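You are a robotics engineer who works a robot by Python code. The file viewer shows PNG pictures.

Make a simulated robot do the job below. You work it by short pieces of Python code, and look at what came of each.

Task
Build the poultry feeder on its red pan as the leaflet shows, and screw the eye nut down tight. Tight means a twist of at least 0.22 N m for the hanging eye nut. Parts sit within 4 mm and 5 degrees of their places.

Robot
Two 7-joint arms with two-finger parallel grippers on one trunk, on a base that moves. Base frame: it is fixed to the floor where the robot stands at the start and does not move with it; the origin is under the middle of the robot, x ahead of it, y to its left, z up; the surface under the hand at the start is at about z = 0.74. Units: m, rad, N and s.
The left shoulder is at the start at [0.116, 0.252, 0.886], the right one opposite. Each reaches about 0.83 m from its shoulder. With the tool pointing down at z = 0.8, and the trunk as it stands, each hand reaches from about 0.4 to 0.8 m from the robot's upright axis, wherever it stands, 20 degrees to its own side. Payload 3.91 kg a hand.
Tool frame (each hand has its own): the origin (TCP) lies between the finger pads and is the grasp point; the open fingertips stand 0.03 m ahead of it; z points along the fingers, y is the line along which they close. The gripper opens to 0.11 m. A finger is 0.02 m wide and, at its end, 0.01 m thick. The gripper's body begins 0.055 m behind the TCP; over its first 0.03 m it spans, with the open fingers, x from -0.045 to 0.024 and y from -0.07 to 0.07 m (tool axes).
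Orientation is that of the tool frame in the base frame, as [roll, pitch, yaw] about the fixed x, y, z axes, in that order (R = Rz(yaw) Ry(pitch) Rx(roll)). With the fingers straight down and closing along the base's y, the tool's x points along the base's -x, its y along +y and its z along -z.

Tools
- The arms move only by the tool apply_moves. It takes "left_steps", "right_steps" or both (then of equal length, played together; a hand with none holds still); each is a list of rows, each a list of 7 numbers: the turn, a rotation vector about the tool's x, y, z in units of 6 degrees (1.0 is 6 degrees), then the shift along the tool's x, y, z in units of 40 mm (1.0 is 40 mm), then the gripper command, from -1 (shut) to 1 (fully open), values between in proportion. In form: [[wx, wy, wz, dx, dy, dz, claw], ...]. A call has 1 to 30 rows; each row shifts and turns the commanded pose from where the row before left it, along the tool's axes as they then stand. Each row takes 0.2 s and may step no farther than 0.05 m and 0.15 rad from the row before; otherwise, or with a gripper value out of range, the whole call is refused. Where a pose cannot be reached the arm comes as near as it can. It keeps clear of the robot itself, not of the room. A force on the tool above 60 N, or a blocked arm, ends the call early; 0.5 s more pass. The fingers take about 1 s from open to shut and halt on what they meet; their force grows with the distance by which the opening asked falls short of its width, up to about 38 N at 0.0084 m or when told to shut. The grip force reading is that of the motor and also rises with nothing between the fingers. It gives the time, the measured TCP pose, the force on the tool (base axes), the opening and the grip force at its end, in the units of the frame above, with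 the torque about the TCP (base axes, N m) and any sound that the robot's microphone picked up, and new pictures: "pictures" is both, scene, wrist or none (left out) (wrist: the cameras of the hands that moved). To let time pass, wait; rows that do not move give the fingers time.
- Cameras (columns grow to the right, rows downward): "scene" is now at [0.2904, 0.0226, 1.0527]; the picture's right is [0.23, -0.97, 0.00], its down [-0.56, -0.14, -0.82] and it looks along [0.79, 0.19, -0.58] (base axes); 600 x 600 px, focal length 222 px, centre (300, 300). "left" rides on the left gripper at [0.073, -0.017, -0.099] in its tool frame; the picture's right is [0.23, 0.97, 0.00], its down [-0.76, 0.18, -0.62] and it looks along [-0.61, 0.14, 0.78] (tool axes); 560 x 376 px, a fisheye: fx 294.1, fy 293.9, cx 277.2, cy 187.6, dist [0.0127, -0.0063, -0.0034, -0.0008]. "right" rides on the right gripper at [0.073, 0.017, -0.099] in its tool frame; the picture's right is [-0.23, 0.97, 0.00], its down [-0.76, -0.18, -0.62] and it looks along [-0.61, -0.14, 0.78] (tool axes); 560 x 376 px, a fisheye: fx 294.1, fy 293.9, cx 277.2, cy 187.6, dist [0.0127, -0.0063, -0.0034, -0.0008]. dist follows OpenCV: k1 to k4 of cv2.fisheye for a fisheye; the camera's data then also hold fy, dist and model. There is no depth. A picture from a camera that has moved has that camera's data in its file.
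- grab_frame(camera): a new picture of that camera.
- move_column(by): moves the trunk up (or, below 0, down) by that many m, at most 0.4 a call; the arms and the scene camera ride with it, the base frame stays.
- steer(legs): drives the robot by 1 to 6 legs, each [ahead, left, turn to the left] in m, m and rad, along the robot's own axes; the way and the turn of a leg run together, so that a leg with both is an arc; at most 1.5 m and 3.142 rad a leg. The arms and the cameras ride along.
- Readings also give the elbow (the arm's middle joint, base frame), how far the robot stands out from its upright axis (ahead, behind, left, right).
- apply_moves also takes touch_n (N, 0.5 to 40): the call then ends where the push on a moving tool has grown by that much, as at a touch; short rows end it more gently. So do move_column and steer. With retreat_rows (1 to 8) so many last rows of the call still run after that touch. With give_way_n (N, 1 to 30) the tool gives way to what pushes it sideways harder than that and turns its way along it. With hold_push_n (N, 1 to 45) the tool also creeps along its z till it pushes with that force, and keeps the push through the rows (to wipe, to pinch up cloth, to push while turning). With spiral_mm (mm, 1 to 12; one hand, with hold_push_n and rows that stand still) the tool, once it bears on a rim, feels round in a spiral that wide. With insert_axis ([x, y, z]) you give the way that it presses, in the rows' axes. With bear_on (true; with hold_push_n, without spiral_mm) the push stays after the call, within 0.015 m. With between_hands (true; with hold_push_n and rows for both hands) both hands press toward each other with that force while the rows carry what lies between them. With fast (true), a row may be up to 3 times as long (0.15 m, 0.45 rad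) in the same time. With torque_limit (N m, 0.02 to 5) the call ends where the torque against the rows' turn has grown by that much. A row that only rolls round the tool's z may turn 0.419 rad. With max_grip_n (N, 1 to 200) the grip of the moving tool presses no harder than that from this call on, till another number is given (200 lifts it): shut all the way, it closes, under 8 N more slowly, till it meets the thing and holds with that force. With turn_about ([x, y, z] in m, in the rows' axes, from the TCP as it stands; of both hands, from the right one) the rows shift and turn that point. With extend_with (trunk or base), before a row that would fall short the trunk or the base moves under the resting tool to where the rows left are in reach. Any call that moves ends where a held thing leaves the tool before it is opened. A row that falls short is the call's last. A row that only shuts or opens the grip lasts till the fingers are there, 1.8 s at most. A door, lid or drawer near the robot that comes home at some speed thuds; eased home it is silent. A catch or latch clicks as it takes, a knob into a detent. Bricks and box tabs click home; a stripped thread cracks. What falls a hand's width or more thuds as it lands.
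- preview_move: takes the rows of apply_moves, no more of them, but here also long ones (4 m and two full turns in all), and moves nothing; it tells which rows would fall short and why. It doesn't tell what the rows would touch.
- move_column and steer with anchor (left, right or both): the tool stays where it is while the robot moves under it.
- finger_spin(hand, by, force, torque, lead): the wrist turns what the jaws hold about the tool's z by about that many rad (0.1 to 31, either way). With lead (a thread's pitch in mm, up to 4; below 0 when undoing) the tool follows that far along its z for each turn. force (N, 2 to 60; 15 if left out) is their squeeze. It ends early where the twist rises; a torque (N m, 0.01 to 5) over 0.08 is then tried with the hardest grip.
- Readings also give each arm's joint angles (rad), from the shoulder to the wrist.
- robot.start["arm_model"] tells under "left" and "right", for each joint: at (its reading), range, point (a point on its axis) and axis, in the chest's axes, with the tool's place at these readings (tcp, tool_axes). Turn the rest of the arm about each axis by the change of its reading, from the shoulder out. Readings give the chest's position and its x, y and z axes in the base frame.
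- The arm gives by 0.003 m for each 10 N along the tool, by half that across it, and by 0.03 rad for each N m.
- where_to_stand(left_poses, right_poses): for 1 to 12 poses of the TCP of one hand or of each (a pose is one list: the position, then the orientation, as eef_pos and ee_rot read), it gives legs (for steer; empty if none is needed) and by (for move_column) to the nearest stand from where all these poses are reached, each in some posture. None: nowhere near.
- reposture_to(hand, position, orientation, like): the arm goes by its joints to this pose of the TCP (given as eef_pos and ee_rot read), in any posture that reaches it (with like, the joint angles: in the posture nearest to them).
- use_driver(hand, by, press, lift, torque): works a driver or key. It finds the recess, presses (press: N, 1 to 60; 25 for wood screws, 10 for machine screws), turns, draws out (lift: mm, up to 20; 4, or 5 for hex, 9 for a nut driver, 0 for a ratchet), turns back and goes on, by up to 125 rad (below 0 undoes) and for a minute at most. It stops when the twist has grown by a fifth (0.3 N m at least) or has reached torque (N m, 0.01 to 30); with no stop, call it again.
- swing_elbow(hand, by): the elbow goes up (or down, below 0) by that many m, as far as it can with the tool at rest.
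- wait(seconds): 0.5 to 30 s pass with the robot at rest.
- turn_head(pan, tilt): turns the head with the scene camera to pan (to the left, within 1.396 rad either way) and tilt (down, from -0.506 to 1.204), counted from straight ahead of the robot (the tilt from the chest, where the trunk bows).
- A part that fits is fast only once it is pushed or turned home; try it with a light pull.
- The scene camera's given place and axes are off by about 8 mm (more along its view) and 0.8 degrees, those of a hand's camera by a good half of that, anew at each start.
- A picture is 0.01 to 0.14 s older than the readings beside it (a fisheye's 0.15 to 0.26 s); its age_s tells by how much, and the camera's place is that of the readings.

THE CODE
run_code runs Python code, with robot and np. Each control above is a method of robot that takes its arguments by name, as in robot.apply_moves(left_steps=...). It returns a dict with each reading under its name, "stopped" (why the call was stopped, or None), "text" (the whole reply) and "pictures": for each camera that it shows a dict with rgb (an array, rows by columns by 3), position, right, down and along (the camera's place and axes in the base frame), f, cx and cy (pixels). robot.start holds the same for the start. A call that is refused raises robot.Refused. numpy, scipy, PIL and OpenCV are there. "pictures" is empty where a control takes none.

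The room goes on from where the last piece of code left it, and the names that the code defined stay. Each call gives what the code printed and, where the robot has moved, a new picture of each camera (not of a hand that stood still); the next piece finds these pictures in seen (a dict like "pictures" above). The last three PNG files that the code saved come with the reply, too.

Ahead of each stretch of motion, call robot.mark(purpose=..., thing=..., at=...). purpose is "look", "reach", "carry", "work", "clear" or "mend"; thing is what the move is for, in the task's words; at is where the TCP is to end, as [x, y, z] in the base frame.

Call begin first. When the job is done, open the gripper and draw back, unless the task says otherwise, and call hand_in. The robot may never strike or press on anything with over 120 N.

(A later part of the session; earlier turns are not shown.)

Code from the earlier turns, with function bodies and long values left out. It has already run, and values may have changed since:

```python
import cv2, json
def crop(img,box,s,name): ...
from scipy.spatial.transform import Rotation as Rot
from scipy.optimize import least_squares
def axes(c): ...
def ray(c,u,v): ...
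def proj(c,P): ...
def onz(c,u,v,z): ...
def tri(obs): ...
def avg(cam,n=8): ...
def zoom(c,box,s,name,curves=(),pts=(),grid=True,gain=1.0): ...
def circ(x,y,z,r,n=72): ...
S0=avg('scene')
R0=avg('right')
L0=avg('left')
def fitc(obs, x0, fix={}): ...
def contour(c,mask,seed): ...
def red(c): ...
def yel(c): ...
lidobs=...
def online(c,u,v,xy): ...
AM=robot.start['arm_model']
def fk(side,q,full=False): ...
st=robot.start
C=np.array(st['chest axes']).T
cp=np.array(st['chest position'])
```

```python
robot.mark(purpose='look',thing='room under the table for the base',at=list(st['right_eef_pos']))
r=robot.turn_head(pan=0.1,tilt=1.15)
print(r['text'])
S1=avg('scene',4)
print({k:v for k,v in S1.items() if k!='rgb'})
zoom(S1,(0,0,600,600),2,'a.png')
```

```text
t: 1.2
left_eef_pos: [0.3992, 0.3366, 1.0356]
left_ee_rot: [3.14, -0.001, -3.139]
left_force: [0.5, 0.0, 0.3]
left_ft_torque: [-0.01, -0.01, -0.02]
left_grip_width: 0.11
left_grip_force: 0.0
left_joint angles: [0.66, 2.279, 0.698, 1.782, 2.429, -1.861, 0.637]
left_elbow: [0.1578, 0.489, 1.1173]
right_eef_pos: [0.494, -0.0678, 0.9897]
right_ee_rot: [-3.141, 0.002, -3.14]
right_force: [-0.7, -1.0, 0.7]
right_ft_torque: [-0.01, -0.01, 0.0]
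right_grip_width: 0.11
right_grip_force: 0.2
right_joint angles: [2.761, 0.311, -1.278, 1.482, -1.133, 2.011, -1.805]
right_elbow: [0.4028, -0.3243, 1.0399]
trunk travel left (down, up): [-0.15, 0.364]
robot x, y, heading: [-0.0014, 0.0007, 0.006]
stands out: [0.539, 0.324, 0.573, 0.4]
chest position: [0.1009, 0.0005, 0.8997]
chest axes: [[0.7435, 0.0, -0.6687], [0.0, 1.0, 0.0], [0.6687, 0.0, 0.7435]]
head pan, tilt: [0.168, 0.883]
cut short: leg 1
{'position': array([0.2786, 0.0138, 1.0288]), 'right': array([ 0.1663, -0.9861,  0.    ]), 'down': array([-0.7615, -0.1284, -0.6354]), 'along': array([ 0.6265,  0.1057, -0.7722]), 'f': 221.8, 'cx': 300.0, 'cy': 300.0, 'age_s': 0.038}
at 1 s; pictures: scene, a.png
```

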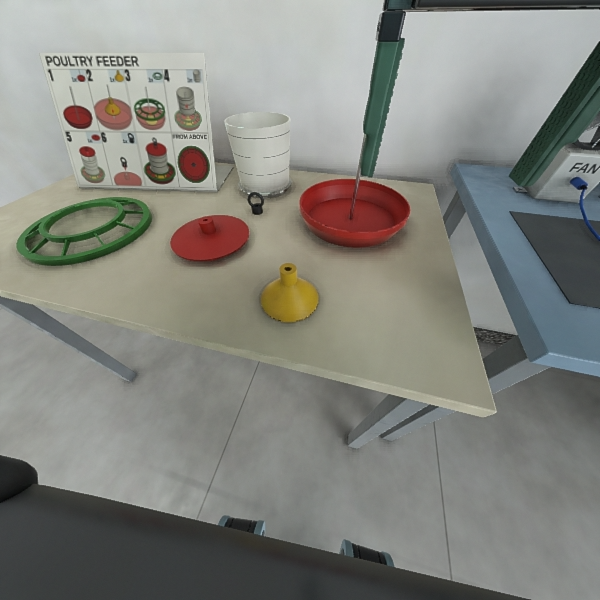

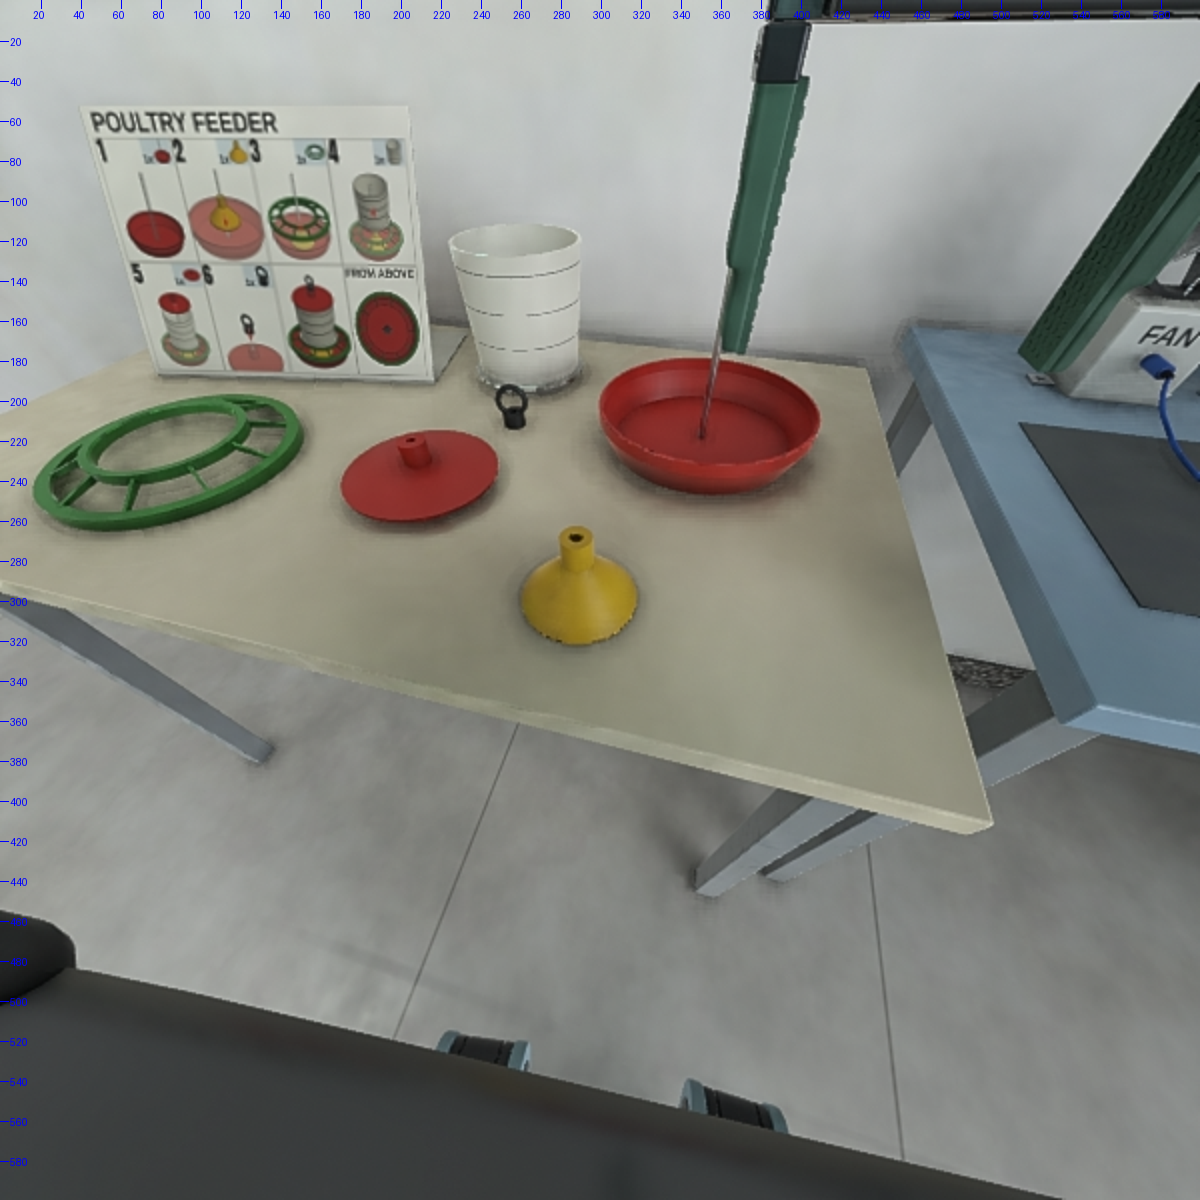

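```python
for z in [0,0.3,0.5]: print(z,onz(S1,243,517,z),onz(S1,365,545,z))
print('leg',onz(S1,352,446,0),onz(S1,132,380,0))
print('edge',onz(S1,496,411,.74),onz(S1,0,290,.74),onz(S1,260,355,.74))
def Rtool(psi,th):
    # tool pointing toward heading psi, tilted th from straight down; camera on the lower/back side (deg)
    R0=np.array([[-1,0,0],[0,1,0],[0,0,-1.]])
    return Rot.from_euler('z',psi,degrees=True).as_matrix()@Rot.from_euler('y',-th,degrees=True).as_matrix()@R0
def pose(p,R): return list(map(float,p))+list(map(float,Rot.from_matrix(R).as_euler('xyz')))
print(Rtool(0,45))
def show(r):
    print({k:v for k,v in r.items() if k not in('pictures',)} if 'text' not in r else r['text'])
rp=[pose([.79,-.023,.82],Rtool(60,45)),pose([.79,-.023,1.11],Rtool(60,45)),pose([.79,-.023,1.04],Rtool(30,0)),pose([.519,.074,.81],Rtool(70,45))]
lp=[pose([.65,.44,.775],Rtool(0,0)),pose([.79,.1,1.07],Rtool(0,0)),pose([.79,.1,.81],Rtool(0,0)),pose([.87,.23,.9],Rtool(-90,0))]
show(robot.where_to_stand(left_poses=lp,right_poses=rp))
show(robot.where_to_stand(right_poses=rp))
for z in [.8,1.0,1.2,1.3,1.4]:
    print(z); show(robot.where_to_stand(right_poses=[pose([.95,-.1,z],Rtool(0,0))]))
```

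```text
0 [0.1596 0.1861 0.    ] [ 0.1628 -0.2131  0.    ]
0.3 [0.1943 0.1359 0.3   ] [ 0.1966 -0.1469  0.3   ]
0.5 [0.2174 0.1024 0.5   ] [ 0.2191 -0.1028  0.5   ]
leg [ 0.4205 -0.1677  0.    ] [0.5107 0.8422 0.    ]
edge [ 0.3825 -0.2061  0.74  ] [0.4479 0.5751 0.74  ] [0.4052 0.092  0.74  ]
[[-0.7071  0.      0.7071]
 [ 0.      1.      0.    ]
 [-0.7071  0.     -0.7071]]
legs: [[0.3, 0.15, 0.0], [0.0, 0.0, -0.262]]
by: 0.3
legs: [[0.225, 0.15, 0.0]]
by: 0.3
0.8
legs: [[0.3, 0.15, 0.0], [0.0, 0.0, 0.262]]
by: 0.1
1.0
legs: [[0.375, 0.225, 0.0]]
by: 0.2
1.2
legs: [[0.375, 0.225, 0.0], [0.0, 0.0, 0.262]]
by: 0.3
1.3
legs: [[0.375, 0.225, 0.0], [0.0, 0.0, 0.262]]
by: 0.3
1.4
legs: None
by: None
at 1 s; pictures: scene
```

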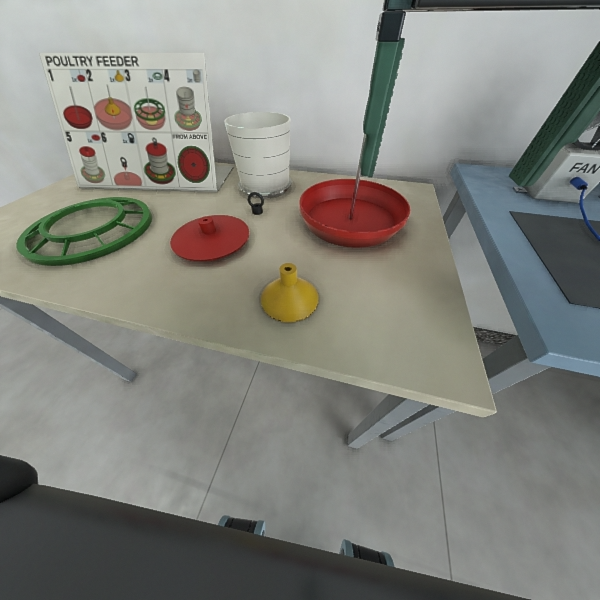

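```python
robot.mark(purpose='reach',thing='stand for the feeder parts',at=list(st['right_eef_pos']))
r=robot.move_column(by=0.24,anchor='both')
print(r['text'])
```

```text
t: 5.5
left_eef_pos: [0.3987, 0.3373, 1.0341]
left_ee_rot: [3.14, -0.001, -3.141]
left_force: [-0.1, -0.4, 0.0]
left_ft_torque: [0.0, -0.01, -0.04]
left_grip_width: 0.11
left_grip_force: 0.0
left_joint angles: [0.117, 2.169, 0.431, 2.15, 2.046, -1.274, 0.747]
left_elbow: [0.1643, 0.5203, 1.2987]
right_eef_pos: [0.493, -0.0652, 0.9899]
right_ee_rot: [-3.141, 0.0, -3.14]
right_force: [-0.5, 0.3, 0.7]
right_ft_torque: [0.0, 0.02, -0.04]
right_grip_width: 0.11
right_grip_force: 0.0
right_joint angles: [2.187, 0.401, -1.58, 1.696, -1.445, 1.599, -1.847]
right_elbow: [0.3809, -0.3518, 1.1666]
trunk travel left (down, up): [-0.39, 0.124]
robot x, y, heading: [-0.0014, 0.0007, 0.006]
stands out: [0.539, 0.295, 0.601, 0.414]
chest position: [0.0484, 0.0005, 1.1336]
chest axes: [[0.8848, 0.0, -0.466], [0.0, 1.0, 0.0], [0.466, 0.0, 0.8848]]
head pan, tilt: [0.168, 0.883]
at 5 s; pictures: scene
```

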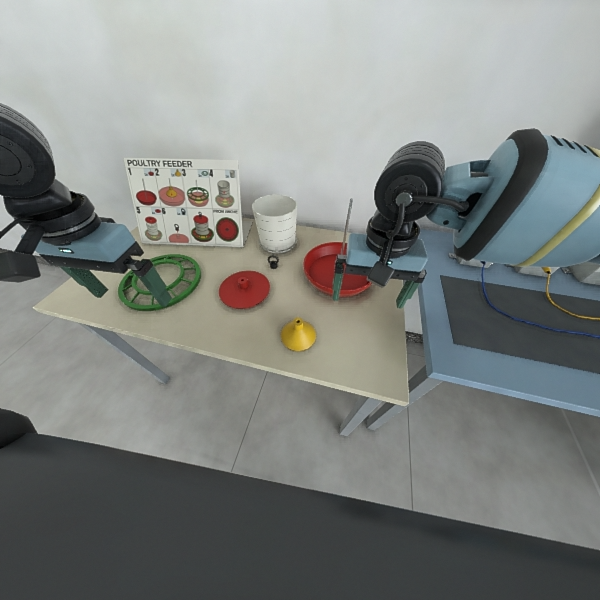

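```python
S2=avg('scene',4); st2=r
print({k:v for k,v in S2.items() if k!='rgb'})
print('floor edge',onz(S2,300,487,0),onz(S2,100,448,0),onz(S2,500,528,0),'leg',onz(S2,344,436,0),onz(S2,372,430,0))
zoom(S2,(320,130,480,320),6,'a.png')
zoom(S2,(0,90,190,320),5,'b.png')
```

```text
{'position': array([0.2006, 0.0139, 1.2848]), 'right': array([ 0.1663, -0.9861,  0.    ]), 'down': array([-0.7615, -0.1285, -0.6353]), 'along': array([ 0.6264,  0.1056, -0.7723]), 'f': 221.8, 'cx': 300.0, 'cy': 300.0, 'age_s': 0.035}
floor edge [0.1853 0.0112 0.    ] [ 0.1666  0.9903 -0.    ] [ 0.1948 -0.8115  0.    ] leg [ 0.4134 -0.1728  0.    ] [ 0.4633 -0.3114  0.    ]
at 5 s; pictures: a.png, b.png
```

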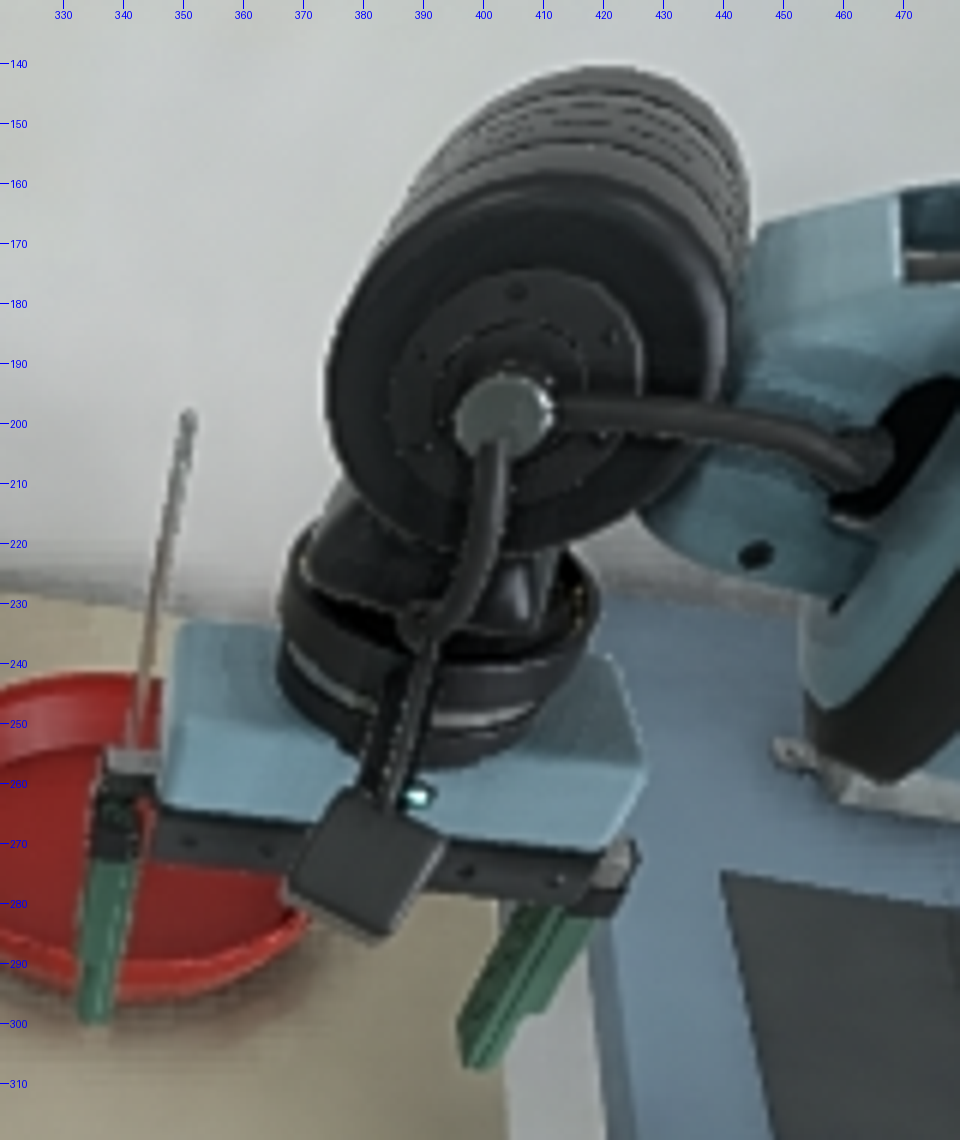

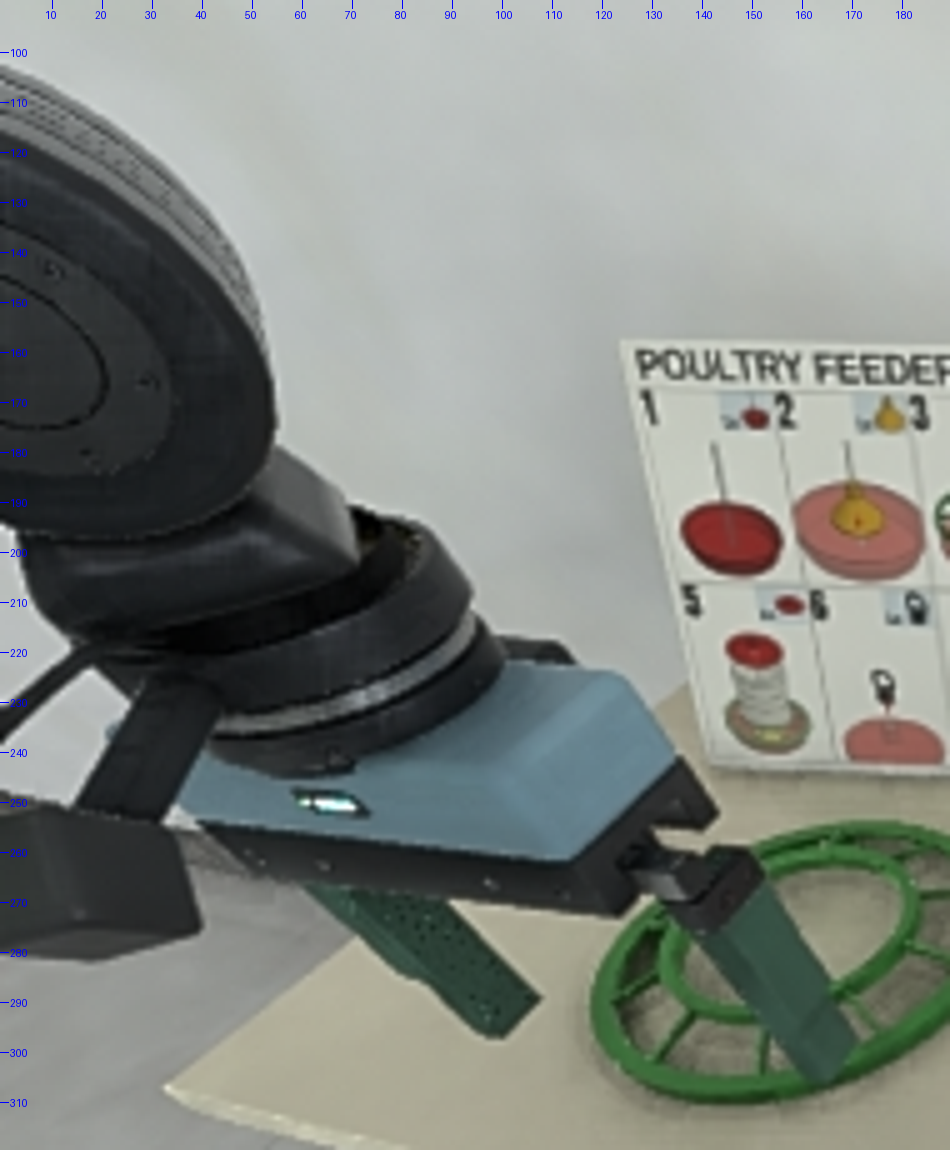

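```python
zoom(S1,(160,175,370,330),6,'a.png')
zoom(S2,(210,185,360,360),7,'b.png')
zoom(S1,(35,50,220,195),7,'c.png',grid=False)
```

```text
at 5 s; pictures: a.png, b.png, c.png
```

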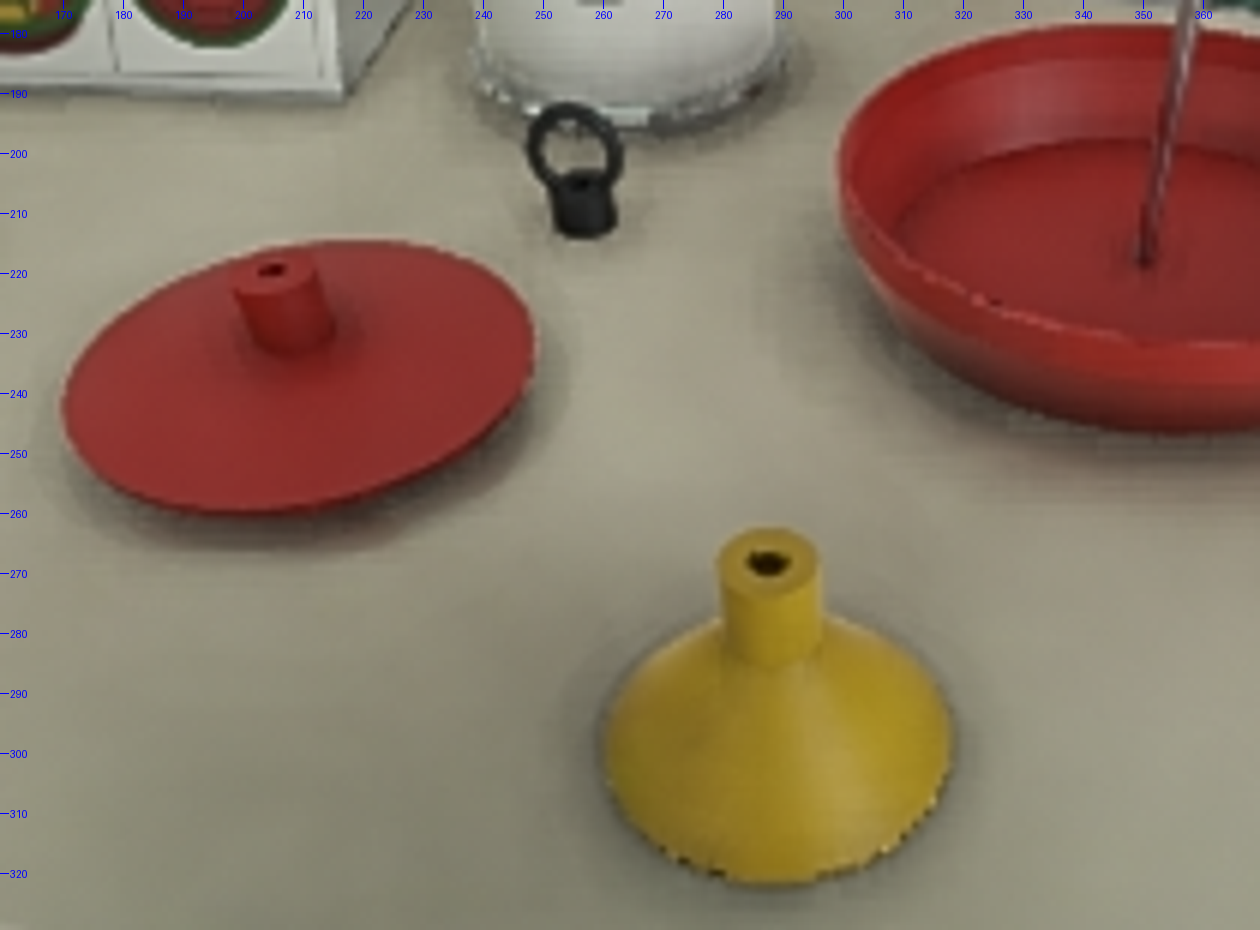

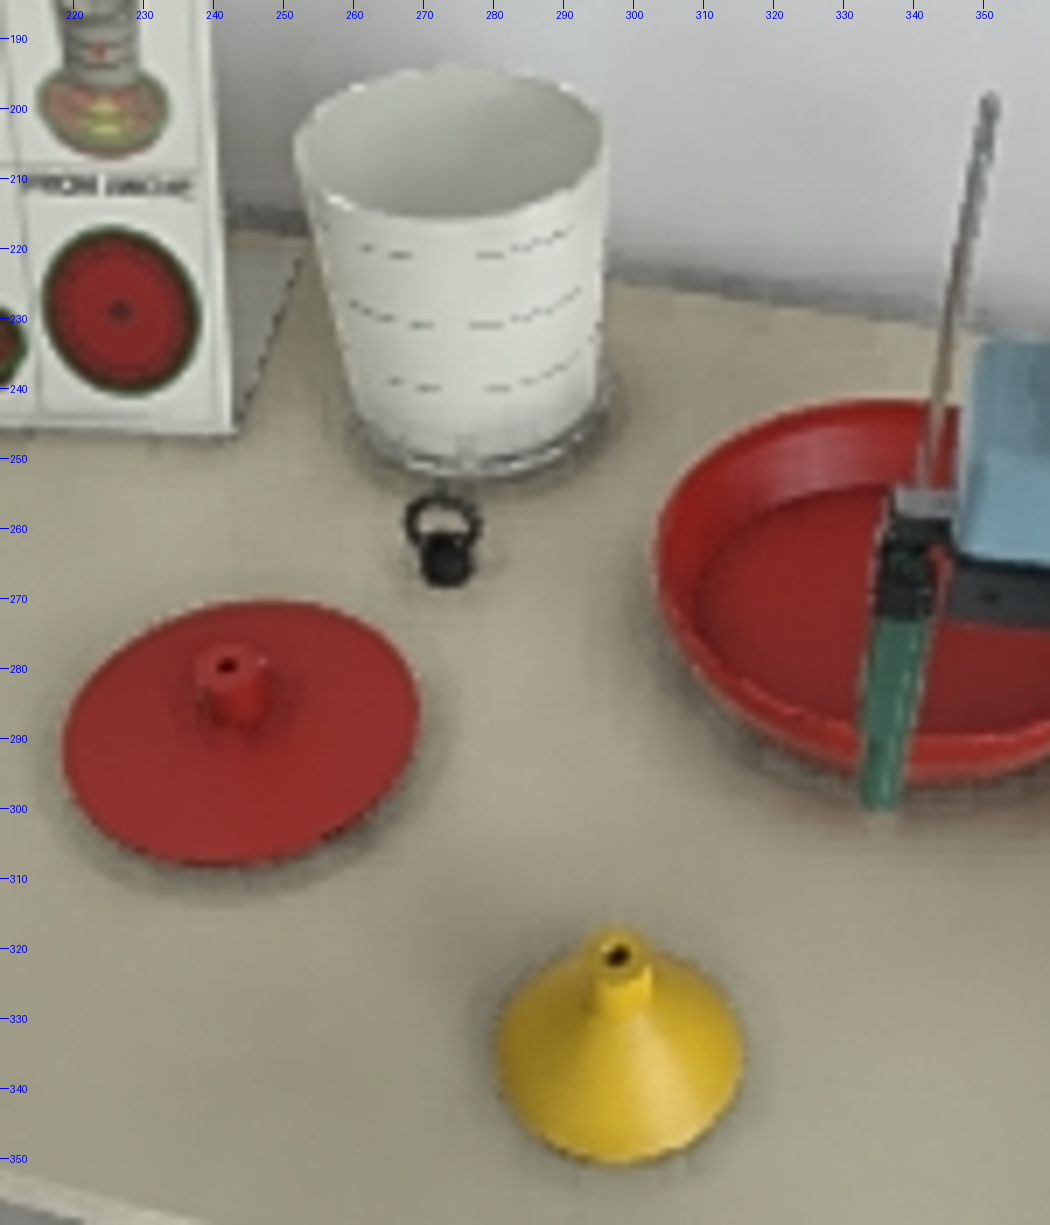

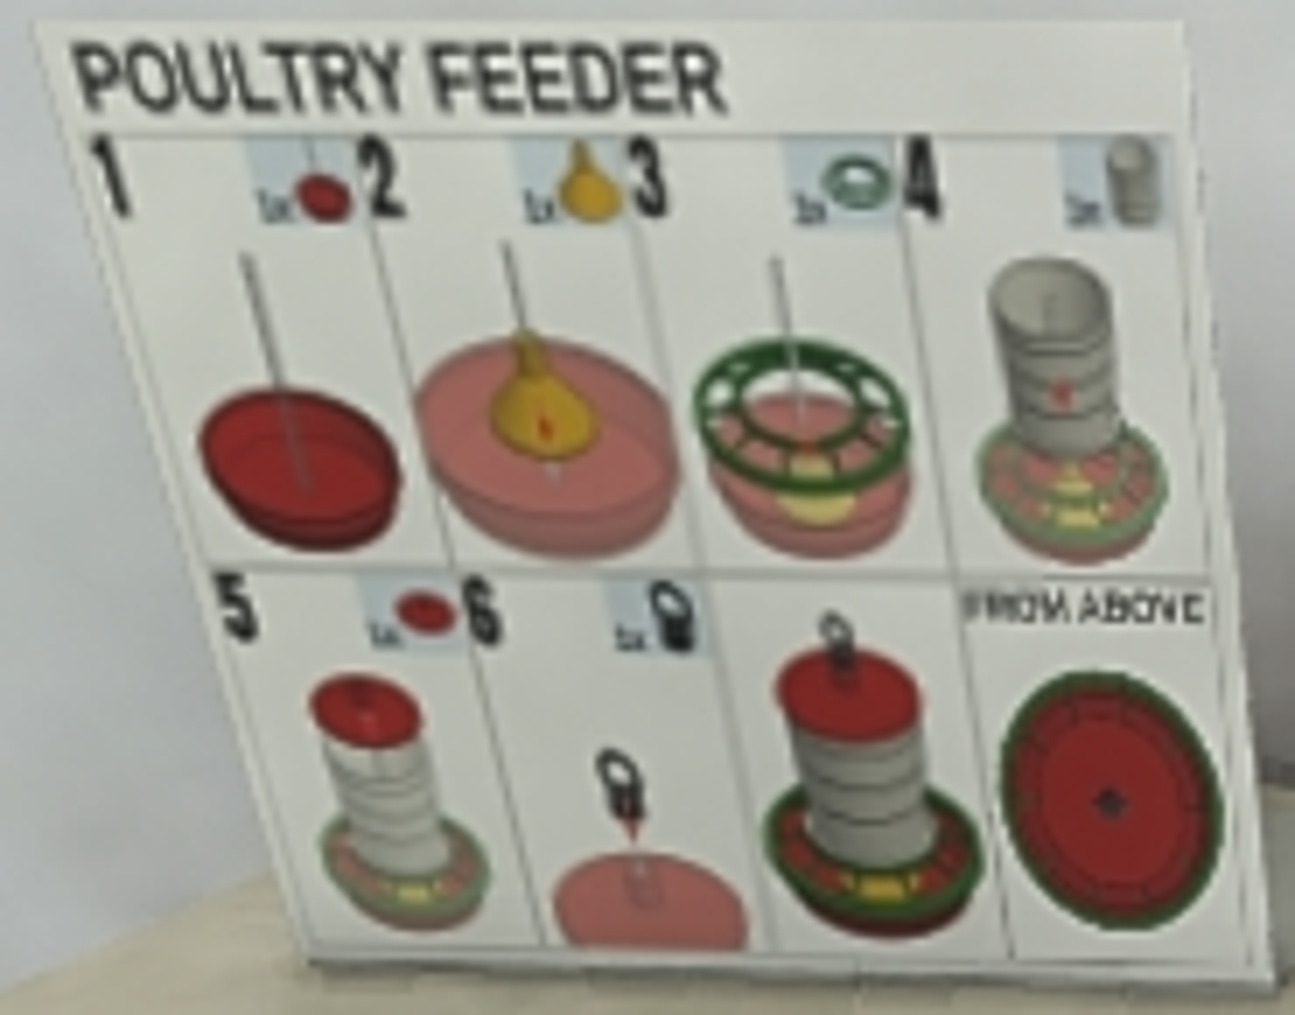

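```python
for c,n in [(S0,'S'),(S1,'S'),(S2,'S'),(R0,'R'),(L0,'L')]: c['n']=n
PAR={}; PRI={}
for n,sp,sa in [('S',.006,.009),('R',.003,.0055),('L',.003,.0055)]:
    for i in range(6):
        PAR[f'{n}{i}']=0.; PRI[f'{n}{i}']=(0,sp if i<3 else sa)
def cor(c,P=None):
    P=PAR if P is None else P; n=c['n']; A=axes(c)
    U,_,V=np.linalg.svd(A); A=U@V
    d=dict(c); d['position']=c['position']+A.T@np.array([P[n+'0'],P[n+'1'],P[n+'2']])
    A2=(A.T@Rot.from_rotvec([P[n+'3'],P[n+'4'],P[n+'5']]).as_matrix()).T
    d['right'],d['down'],d['along']=A2; return d
OBS=[]
def val(P,k): return P[k] if isinstance(k,str) else (k(P) if callable(k) else k)
def cres(c,q,pts,T=None):
    pts=np.asarray(pts,float); N=360
    W=circ(*q,n=N)
    if T is not None: W=W@T[1].T+T[0]
    cu=proj(c,W)
    i=np.argmin(((cu[None]-pts[:,None])**2).sum(2),1); t=cu[(i+1)%N]-cu[i-1]; t/=np.linalg.norm(t,axis=1)[:,None]
    d=cu[i]-pts; return d[:,0]*t[:,1]-d[:,1]*t[:,0]
def ores(o,P):
    kind,c,data,keys,sig=o[:5]; T=o[5] if len(o)>5 else None
    cc=cor(c,P); q=[val(P,k) for k in keys]
    if kind=='pt':
        W=np.array(q) if T is None else T[1]@np.array(q)+T[0]
        return (proj(cc,W)[0]-np.array(data))/sig
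    if kind=='circ': return cres(cc,q,data,T)/sig
    if kind=='vline':  # pixels on vertical line through x,y
        out=[]
        for u,v in data:
            d=ray(cc,u,v); n=np.cross(d,[0,0,1.]); n/=np.linalg.norm(n); w=np.array([q[0],q[1],0])-cc['position']; w[2]=0
            out.append((w@n)/np.linalg.norm(w)*np.hypot(d[0],d[1])*cc['f'])
        return np.array(out)/sig
def solve(obs=None,fixcam=False,verbose=True):
    obs=OBS if obs is None else obs
    used=set()
    for o in obs:
        used|={k for k in o[3] if isinstance(k,str)}
        if not fixcam: used|={o[1]['n']+str(i) for i in range(6)}
    names=sorted(used); x0=np.array([PAR[k] for k in names])
    def f(x):
        P=dict(PAR); P.update(zip(names,x))
        return np.concatenate([ores(o,P) for o in obs]+[np.array([(P[k]-PRI[k][0])/PRI[k][1] for k in names if k in PRI])])
    def jac(x):
        f0=f(x); J=np.zeros((len(f0),len(x)))
        for i in range(len(x)):
            y=x.copy(); y[i]+=2e-5; J[:,i]=(f(y)-f0)/2e-5
        return J
    r=least_squares(f,x0,jac=jac,x_scale=.001,loss='soft_l1',f_scale=2,max_nfev=25)
    PAR.update(zip(names,r.x)); sd=np.sqrt(np.diag(np.linalg.pinv(r.jac.T@r.jac)))
    if verbose:
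        print(', '.join(f'{k}={PAR[k]:.4f}±{s*1000:.1f}' for k,s in zip(names,sd)))
        print('rms',[round(float(np.sqrt(np.mean((ores(o,PAR)*o[4])**2))),2) for o in obs])
PAR.update(cx=.519,cy=.074,cz=.814,cr=.05,tz=.742,lx=.659,ly=.275,lz=.795,lrz=.752,lr=.083,px=.788,py=-.023,pz=1.012,pfz=.745,prz=.785,pr=.122,fx=.88,fy=.39,fz=.8,
           hx=.93,hy=.228,hz=.9,hr=.077,hbr=.078,nx=.79,ny=.21,nz=.76,gx=.652,gy=.568,gr=.13,gz=.752,giz=.765,gir=.068)
PRI['tz']=(.741,.004)
O=OBS.append
for c,p in [(S0,(303,343.5)),(S1,(287.5,268.2)),(S2,(297.6,321)),(R0,(421.3,70)),(L0,(72.3,118.7))]: O(('pt',c,p,('cx','cy','cz'),.4))
for c,p in [(S0,(229.3,290.4)),(S1,(205,219.6)),(S2,(242,279.8)),(R0,(526,147)),(L0,(203.3,210.3))]: O(('pt',c,p,('lx','ly','lz'),.5))
for c,s in [(S0,(230,315)),(S1,(210,245)),(S2,(245,298)),(R0,(500,130)),(L0,(200,180))]:
    O(('circ',c,contour(c,red(c),s)[::40],('lx','ly','lrz','lr'),1.))
O(('circ',S0,[(274,374),(333,375),(303,399),(289,395.5),(320,395),(278,360),(329,360)],('cx','cy','tz','cr'),.7))
O(('circ',R0,[(359.5,52),(398,14.5),(434.5,52),(397,92.5),(370,27),(370,81),(424,25)],('cx','cy','tz','cr'),.7))
O(('circ',L0,[(70.5,93),(94,69.5),(122.3,102),(103,128),(114,80),(77,76)],('cx','cy','tz','cr'),.7))
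O(('circ',S2,[(280.3,335),(315.5,335),(298,350.5),(285,346),(311,345.5)],('cx','cy','tz','cr'),.7))
O(('pt',S0,(388,169.5),('px','py','pz'),1.));O(('pt',S2,(350.8,198.3),('px','py','pz'),.5))
O(('pt',S0,(363.2,292),('px','py','pfz'),.7));O(('pt',S1,(350,218),('px','py','pfz'),.7));O(('pt',R0,(343.5,225),('px','py','pfz'),1.))
O(('circ',S0,[(315.3,278),(356,257),(421.3,289),(382,307.5),(345,302),(405,303),(325,265),(405,269),(322,292)],('px','py','prz','pr'),.7))
O(('circ',S2,[(303,264),(338,241.7),(315,248),(345,289.8),(320,284.5),(308,275)],('px','py','prz','pr'),.7))
O(('circ',S0,[(255.7,211),(283,204.3),(310.5,211),(283,217.5),(265,215.8),(300,215.8),(266,205.8),(301,205.5)],('hx','hy','hz','hr'),.7))
O(('circ',S2,[(251.5,206),(275,194),(295.7,204),(273,215.8),(258,213.5),(290,212),(260,197),(289,196.5)],('hx','hy','hz','hr'),.7))
O(('circ',S0,[(261.3,259),(308.3,257),(284,269),(270,266.5),(299,266)],('hx','hy','tz','hbr'),1.))
O(('pt',S2,(226.6,229),('fx','fy','fz'),.4));O(('pt',R0,(541.3,237.3),('fx','fy','fz'),.4));O(('pt',S1,(193.1,164.2),('fx','fy','fz'),.4));O(('pt',S0,(225.2,241.8),('fx','fy','fz'),.5))
O(('pt',S0,(276.1,277.3),('nx','ny','nz'),.5));O(('pt',S1,(256.2,204.8),('nx','ny','nz'),.5));O(('pt',S2,(272.9,263),('nx','ny','nz'),.7))
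solve()
c=cor(S0); a=(PAR['cx'],PAR['cy'])
print('neck base front',online(c,303,360.3,(a[0]-.0118,a[1]-.003)),'neck dia',16.6/221.8*((np.array([*a,PAR['cz']])-c['position'])@c['along']))
```

```text
L0=0.0005±2.5, L1=-0.0009±2.3, L2=0.0009±1.9, L3=0.0058±4.1, L4=0.0023±4.4, L5=-0.0039±3.8, R0=-0.0014±2.4, R1=-0.0016±2.3, R2=0.0005±1.9, R3=0.0027±3.7, R4=-0.0087±3.5, R5=0.0016±3.3, S0=-0.0024±2.5, S1=-0.0047±2.3, S2=-0.0071±1.4, S3=-0.0018±2.5, S4=0.0070±2.3, S5=0.0103±2.5, cr=0.0503±0.4, cx=0.5190±2.1, cy=0.0730±2.4, cz=0.8104±2.2, fx=0.9084±5.2, fy=0.4166±4.3, fz=0.7991±2.9, hbr=0.0776±2.3, hr=0.0793±1.1, hx=0.9449±4.8, hy=0.2270±3.3, hz=0.8968±2.3, lr=0.0843±0.6, lrz=0.7498±2.3, lx=0.6618±2.6, ly=0.2756±2.6, lz=0.7877±2.3, nx=0.7847±9.6, ny=0.2055±4.4, nz=0.7621±5.8, pfz=0.7495±3.7, pr=0.1210±1.4, prz=0.7909±3.5, px=0.7822±4.6, py=-0.0267±2.7, pz=1.0166±2.8, tz=0.7436±2.4
rms [0.29, 0.05, 0.06, 0.1, 0.08, 0.15, 0.09, 0.13, 0.15, 0.06, 0.44, 0.55, 0.42, 0.42, 0.31, 0.36, 0.23, 0.29, 0.16, 1.34, 0.46, 0.14, 0.22, 0.77, 1.14, 0.66, 0.39, 0.31, 0.46, 0.21, 0.16, 0.05, 0.28, 0.03, 0.09, 0.19]
neck base front [0.507  0.0709 0.7861] neck dia 0.025325104579250173
at 5 s; pictures: none, as the robot has not moved
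```

```python
from scipy.spatial.transform import Slerp
from scipy.interpolate import PchipInterpolator, CubicSpline
ST={'last':st2}
def upd(r):
    if 'right_eef_pos' in r or 'left_eef_pos' in r:
        d=dict(ST['last']); d.update(r); ST['last']=d
    return r
def cur(h):
    r=ST['last']; return np.array(r[h+'_eef_pos'],float),Rot.from_euler('xyz',r[h+'_ee_rot']).as_matrix()
GR={'left':1.,'right':1.}
def claw(w): return float(np.clip(w/0.055-1,-1,1))
def path(h,wps,v=.036,w=.11,n=None,start=None,ease=True,rnd=0.03):
    P0,R0=cur(h) if start is None else start
    Ps=[P0]+[np.array(p,float) for p,_ in wps]; Rs=[R0]
    for _,R in wps: Rs.append(Rs[-1] if R is None else R)
    Ps=np.array(Ps); Rr=Rot.from_matrix(np.array(Rs))
    seg=[max(np.linalg.norm(Ps[i+1]-Ps[i])/v,(Rr[i].inv()*Rr[i+1]).magnitude()/w,1e-3) for i in range(len(wps))]
    s=np.r_[0,np.cumsum(seg)]; L=s[-1]
    if n is None: n=int(np.ceil(L+(2 if ease else 0)-1e-6))
    n=max(n,1)
    sp=np.ones(n)
    if ease and n>=4: sp[0]=sp[-1]=.3; sp[1]=sp[-2]=.72
    elif ease and n==3: sp[0]=sp[-1]=.6
    u=np.cumsum(sp)/sp.sum()*L
    sl=Slerp(s,Rr); out=[]
    for x in u:
        x=min(x,L); hw=min(rnd/v,x,L-x); xs=np.linspace(x-hw,x+hw,9)
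        p=np.mean([[np.interp(y,s,Ps[:,k]) for k in range(3)] for y in xs],0)
        out.append((p,sl(np.clip(xs,0,L)).mean().as_matrix()))
    return out
def rows(h,poses,g=None,start=None):
    P,R=cur(h) if start is None else start; out=[]; n=len(poses)
    if g is None: gs=[GR[h]]*n
    elif np.isscalar(g): gs=[g]*n
    else: gs=list(g)
    for (p,Rn),gg in zip(poses,gs):
        out.append([*(Rot.from_matrix(R.T@Rn).as_rotvec()/np.radians(6)),*(R.T@(p-P)/.04),gg]); P,R=p,Rn
    return [[float(x) for x in r] for r in out]
def brief(r,hs=('left','right')):
    print('t',r.get('t'),'stopped',r.get('stopped'))
    for h in hs:
        if h+'_eef_pos' in r: print(h,'pos',r[h+'_eef_pos'],'rot',r[h+'_ee_rot'],'F',r[h+'_force'],'T',r[h+'_ft_torque'],'w',r[h+'_grip_width'],r[h+'_grip_force'],'q',r[h+'_joint angles'],'elb',r[h+'_elbow'])
    known=('t:','left_','right_','trunk travel','robot x','stands out','chest','head pan')
    for l in r['text'].split('\n'):
        if not l.startswith(known): print('  >',l)
def run(h,rw,**kw):
    r=robot.apply_moves(**{h+'_steps':rw},**kw); upd(r); GR[h]=rw[-1][6]; brief(r,(h,)); return r
def go(h,wps,g=None,kw={},**pk):
    return run(h,rows(h,path(h,wps,**pk),g),**kw)
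def prev(h,wps,start=None,**pk):
    ps=[(np.array(p,float),R) for p,R in wps]
    r=robot.preview_move(**{h+'_steps':rows(h,ps)}); print(r['text'])
Rc=Rtool(60,45); zc=Rc[:,2]
cg=np.array([PAR['cx'],PAR['cy'],.805])-.017*zc
pre=cg-.06*zc
print(cg,pre)
prev('right',[(pre,Rc),(cg,Rc),(cg+[0,0,.15],Rc),([.70,-.06,1.12],Rc)])
rw=rows('right',path('right',[(pre,Rc)]),claw(.06)); print(len(rw)); print(robot.preview_move(right_steps=rw))
```

```text
[0.513  0.0626 0.817 ] [0.4918 0.0258 0.8594]
right hand would fall short: row 4 (row 4: joint 3, 5 at its end (1 is at the shoulder); short by 0.137 m and 0.017 rad; another posture of the arm reaches the last pose; with extend_with the robot looks for a place from which the rows are in reach)
14
{'stopped': None, 'text': 'every row is in reach', 'every row is in reach': '', 'pictures': {}}
at 5 s; pictures: scene
```

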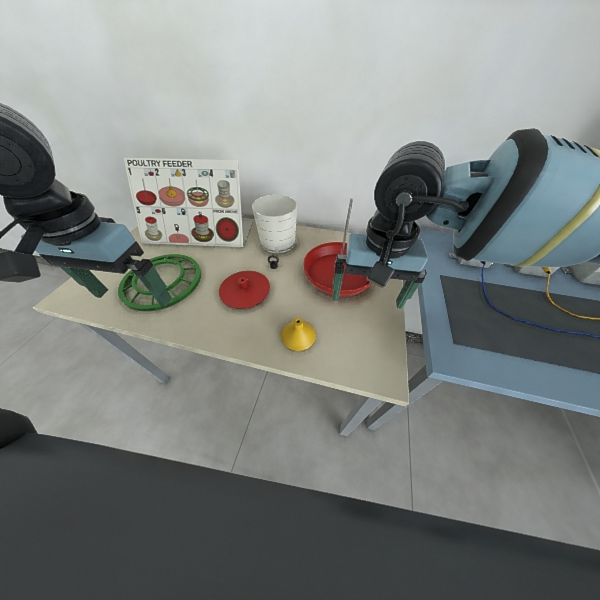

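```python
LIM=np.array(AM['right']['range'])
def chest(base=None):
    r=ST['last']; C=np.array(r['chest axes']).T; p=np.array(r['chest position'],float)
    if base is not None:
        Rz=Rot.from_euler('z',base[2]).as_matrix(); C=Rz@C; p=Rz@np.array([0.0484,0,1.1336])+[base[0],base[1],0]
    return p,C
def jac(side,q):
    P,R,pts,axs=fk(side,q,True); return P,R,np.r_[np.cross(axs,P-pts).T,axs.T],pts
def ik(side,p,R,q0,ch,iters=60,null=0.0):
    cp,C=ch; pt=C.T@(np.array(p)-cp); Rt=C.T@R; q=np.array(q0,float)
    for it in range(iters):
        P,Rc_,J,pts=jac(side,q); e=np.r_[pt-P,Rot.from_matrix(Rt@Rc_.T).as_rotvec()]
        if np.linalg.norm(e)<1e-4 and (null==0 or it>5): break
        Ji=J.T@np.linalg.inv(J@J.T+1e-4*np.eye(6)); dq=Ji@e
        if null and it<5:
            mid=LIM.mean(1); hw=(LIM[:,1]-LIM[:,0])/2; x=(q-mid)/hw
            dq+=(np.eye(7)-Ji@J)@(-null*x**3)
        dq*=min(1,.3/np.abs(dq).max()); q=np.clip(q+dq,LIM[:,0],LIM[:,1])
    return q,np.linalg.norm(e),C@pts[3]+cp
def sols(side,p,R,ch,n=40,seed=0):
    rg=np.random.default_rng(seed); out=[]
    for _ in range(n):
        q,e,el=ik(side,p,R,rg.uniform(LIM[:,0]*.8,LIM[:,1]*.8),ch)
        if e<1e-3: out.append((min((q-LIM[:,0]).min(),(LIM[:,1]-q).min()),q,el))
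    return out
def best(side,p,R,ch,name=''):
    s=sols(side,p,R,ch); print(name,len(s))
    for sg in (1,-1):
        t=sorted([x for x in s if np.sign(x[1][5])==sg],key=lambda x:-x[0])[:2]
        for m,q,el in t: print('   ',round(m,2),q.round(2),el.round(2))
ch0=chest(); ch1=chest((.27,.2,0))
best('right',cg,Rc,ch0,'cone pick')
best('right',[.70,-.06,1.12],Rc,ch0,'cone hold0')
best('right',[.78,-.035,1.11],Rc,ch1,'cone above')
best('right',[.78,-.035,.82],Rc,ch1,'cone down')
best('right',[.866,.227,.9],Rtool(90,0),ch1,'hopper pick')
best('right',[.70,-.027,1.2],Rtool(90,0),ch1,'hopper above')
best('right',[.66,.275,.8],Rtool(45,0),ch1,'lid')
best('right',[.785,.205,.78],Rtool(90,0),ch1,'nut')
best('right',[.78,-.027,1.04],Rtool(45,0),ch1,'nut on')
```

```text
cone pick 19
    0.43 [ 2.02  0.29 -2.06  1.73 -2.43  0.46 -2.14] [ 0.39 -0.32  1.1 ]
    0.32 [ 2.11  0.23 -2.18  1.73 -2.54  0.39 -1.93] [ 0.4  -0.3   1.12]
    0.77 [ 1.78  0.37 -1.76  1.73  0.81 -0.64  0.64] [ 0.37 -0.34  1.03]
    0.74 [ 1.37  0.34 -1.25  1.73  0.78 -0.94  0.23] [ 0.32 -0.34  0.93]
cone hold0 14
    0.35 [ 1.81  0.04 -0.35  1.03 -2.21  1.62  2.65] [ 0.4  -0.25  1.07]
    0.34 [ 1.8  -0.01 -0.25  1.03 -2.31  1.67  2.61] [ 0.4  -0.24  1.07]
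    0.66 [ 1.97  0.26 -0.88  1.03  1.42 -1.35 -0.38] [ 0.39 -0.31  1.12]
    0.65 [ 1.97  0.26 -0.88  1.03  1.41 -1.35 -0.38] [ 0.39 -0.31  1.12]
cone above 20
    0.36 [-0.15  2.09  0.78  1.96 -0.82  0.76  2.64] [ 0.46 -0.33  1.26]
    0.31 [ 0.05  2.25  0.46  1.96 -0.48  0.63  2.38] [ 0.45 -0.3   1.31]
    0.52 [ 1.57  0.93 -0.52  1.96  1.66 -1.49 -0.15] [ 0.53 -0.31  1.05]
    0.49 [ 1.55  0.91 -0.48  1.96  1.64 -1.52 -0.15] [ 0.54 -0.31  1.04]
cone down 21
    0.53 [ 0.7   0.45 -0.05  1.89 -2.07  1.47  2.41] [ 0.43 -0.2   0.84]
    0.43 [ 2.08  1.07 -2.14  1.89 -1.29  0.3   2.57] [ 0.52 -0.33  1.11]
    0.63 [ 1.29  1.1  -1.14  1.89  1.52 -0.69 -0.48] [ 0.47 -0.34  1.01]
    0.63 [ 1.05  1.01 -0.81  1.89  1.43 -0.84 -0.51] [ 0.46 -0.32  0.97]
hopper pick 11
    0.11 [ 1.64 -0.19 -0.77  0.92 -2.48  1.9   2.35] [0.64 0.03 1.01]
    0.06 [ 1.59 -0.25 -0.63  0.92 -2.65  1.94  2.28] [0.63 0.05 1.  ]
    0.27 [ 1.8  -0.08 -1.18  0.92  1.12 -1.73 -0.66] [0.66 0.   1.05]
    0.24 [ 1.77 -0.09 -1.11  0.92  1.04 -1.77 -0.68] [0.66 0.01 1.05]
hopper above 16
    0.11 [-0.45  2.35  1.56  1.77 -1.02  1.9   2.65] [ 0.54 -0.27  1.28]
    0.09 [ 0.02  2.48  0.92  1.77 -0.77  1.59  2.4 ] [ 0.48 -0.24  1.36]
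    0.15 [-0.11  2.42  1.09  1.77  2.29 -1.68 -0.66] [ 0.5  -0.25  1.34]
    0.07 [ 0.05  2.5   0.86  1.77  2.4  -1.56 -0.77] [ 0.47 -0.23  1.37]
lid 6
    0.42 [ 1.84  0.02 -1.75  1.65 -1.81  1.41 -2.26] [ 0.66 -0.03  1.05]
    0.34 [ 1.58  0.03 -1.49  1.65 -2.04  1.67 -2.35] [ 0.63 -0.03  0.97]
    0.29 [ 2.17 -0.11 -2.1   1.65  1.66 -1.03  0.91] [0.66 0.01 1.15]
    0.28 [ 1.52  0.02 -1.42  1.65  1.04 -1.72  0.76] [ 0.63 -0.03  0.96]
nut 12
    0.0 [ 1.14 -0.16 -0.63  1.34 -2.86  1.95  2.28] [0.55 0.02 0.88]
    0.0 [ 2.33 -0.2  -2.57  1.34 -0.81  0.72  2.6 ] [0.65 0.03 1.19]
    0.39 [ 1.55  0.12 -1.32  1.34  1.04 -1.62 -0.43] [ 0.63 -0.06  0.97]
    0.38 [ 1.55  0.12 -1.3   1.34  1.03 -1.63 -0.44] [ 0.63 -0.06  0.97]
nut on 10
    0.0 [ 1.92  0.7  -1.05  1.75 -1.61  2.01 -2.92] [ 0.61 -0.25  1.1 ]
    0.3 [ 2.28  0.78 -1.56  1.75  1.76 -1.71  0.2 ] [ 0.59 -0.26  1.18]
    0.11 [ 2.04  0.75 -1.24  1.75  1.62 -1.89  0.22] [ 0.6  -0.26  1.13]
at 5 s; pictures: none, as the robot has not moved
```

```python
pre=cg-.085*zc
q0=np.array(ST['last']['right_joint angles'])
q1,e,el=ik('right',pre,Rc,[1.6,0.4,-1.5,1.8,0.85,-0.8,0.45],ch0); print(q1,e,el,pre)
def handpts(w=.11):
    pts=[[x,s*(w/2+t),z] for x in(-.01,.01) for s in(-1,1) for t in (0,.01) for z in (.03,0,-.03)]
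    pts+=[[x,y,z] for x in(-.045,.024) for y in(-.07,0,.07) for z in(-.055,-.085)]
    pts+=[[.09,.017,-.11],[.09,-.017,-.11]]
    return np.array(pts)
for t in np.linspace(0,1,11):
    q=q0+(q1-q0)*t; P,R=fk('right',q); P=ch0[1]@P+ch0[0]; R=ch0[1]@R; W=handpts()@R.T+P
    print(round(t,1),P.round(3),R[:,2].round(2),'minz',W[:,2].min().round(3),'rod',np.hypot(W[:,0]-.782,W[:,1]+.027).min().round(3),'cone',np.linalg.norm(W-[.519,.073,.80],axis=1).min().round(3))
```

```text
[ 1.6545  0.5672 -1.4685  2.0064  0.8806 -0.8834  0.4843] 2.871918716833802e-07 [ 0.3405 -0.4051  1.0112] [0.4829 0.0105 0.8771]
0.0 [ 0.493 -0.067  0.988] [-0. -0. -1.] minz 0.957 rod 0.246 cone 0.175
0.1 [ 0.451 -0.013  0.981] [-0.2   0.3  -0.93] minz 0.935 rod 0.256 cone 0.173
0.2 [0.418 0.034 0.998] [-0.35  0.57 -0.75] minz 0.95 rod 0.265 cone 0.199
0.3 [0.404 0.07  1.028] [-0.4   0.78 -0.49] minz 0.998 rod 0.274 cone 0.225
0.4 [0.411 0.093 1.059] [-0.32  0.92 -0.23] minz 1.011 rod 0.282 cone 0.215
0.5 [0.437 0.102 1.078] [-0.15  0.99 -0.04] minz 1.0 rod 0.26 cone 0.208
0.6 [0.473 0.1   1.075] [0.09 1.   0.03] minz 0.992 rod 0.229 cone 0.207
0.7 [0.505 0.087 1.048] [ 0.31  0.95 -0.03] minz 0.976 rod 0.224 cone 0.183
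0.8 [0.523 0.067 0.998] [ 0.45  0.87 -0.21] minz 0.936 rod 0.225 cone 0.139
0.9 [0.516 0.041 0.937] [ 0.47  0.75 -0.46] minz 0.89 rod 0.204 cone 0.1
1.0 [0.483 0.011 0.877] [ 0.35  0.61 -0.71] minz 0.849 rod 0.231 cone 0.094
at 5 s; pictures: none, as the robot has not moved
```

```python
robot.mark(purpose='reach',thing='yellow cone',at=list(map(float,cg)))
pp=pose(pre,Rc)
r=upd(robot.reposture_to(hand='right',position=pp[:3],orientation=pp[3:],like=[float(x) for x in q1])); brief(r)
def snap(cam,n=6):
    c=avg(cam,n); c['n']={'scene':'S','left':'L','right':'R'}[cam]
    if cam!='scene': c['tcp']=cur(cam)
    return c
R1=snap('right')
print({k:v for k,v in R1.items() if k!='rgb'})
zoom(cor(R1),(0,0,560,376),2,'a.png',curves=[circ(PAR['cx'],PAR['cy'],PAR['tz'],PAR['cr']),circ(PAR['cx'],PAR['cy'],PAR['cz'],.0125,24),circ(PAR['lx'],PAR['ly'],PAR['lrz'],PAR['lr']),circ(PAR['px'],PAR['py'],PAR['prz'],PAR['pr']),circ(PAR['hx'],PAR['hy'],PAR['hz'],PAR['hr'])])
```

```text
t 9.8 stopped None
left pos [0.3995, 0.3382, 1.0342] rot [3.14, -0.001, -3.139] F [-0.4, 0.3, 0.0] T [0.0, -0.02, -0.01] w 0.11 0.1 q [0.113, 2.171, 0.429, 2.15, 2.044, -1.272, 0.747] elb [0.1614, 0.5225, 1.3039]
right pos [0.4823, 0.0096, 0.8779] rot [-3.138, 0.783, -2.091] F [0.0, -0.5, 0.2] T [-0.02, -0.02, -0.03] w 0.11 0.0 q [1.611, 0.56, -1.428, 2.004, 0.873, -0.909, 0.456] elb [0.336, -0.4027, 1.0024]
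{'position': array([ 0.4073, -0.0877,  0.896 ]), 'right': array([-0.7648,  0.6246,  0.1578]), 'down': array([ 0.2004, -0.0022,  0.9797]), 'along': array([ 0.6123,  0.781 , -0.1235]), 'f': 294.1, 'cx': 277.2, 'cy': 187.6, 'fy': 293.9, 'dist': array([ 0.0127, -0.0063, -0.0034, -0.0008]), 'model': 'fisheye', 'age_s': 0.23, 'n': 'R', 'tcp': (array([0.4823, 0.0096, 0.8779]), array([[-0.3523, -0.8665,  0.3537],
       [-0.615 ,  0.4993,  0.6103],
       [-0.7054, -0.0025, -0.7088]]))}
at 10 s; pictures: scene, right, a.png
```

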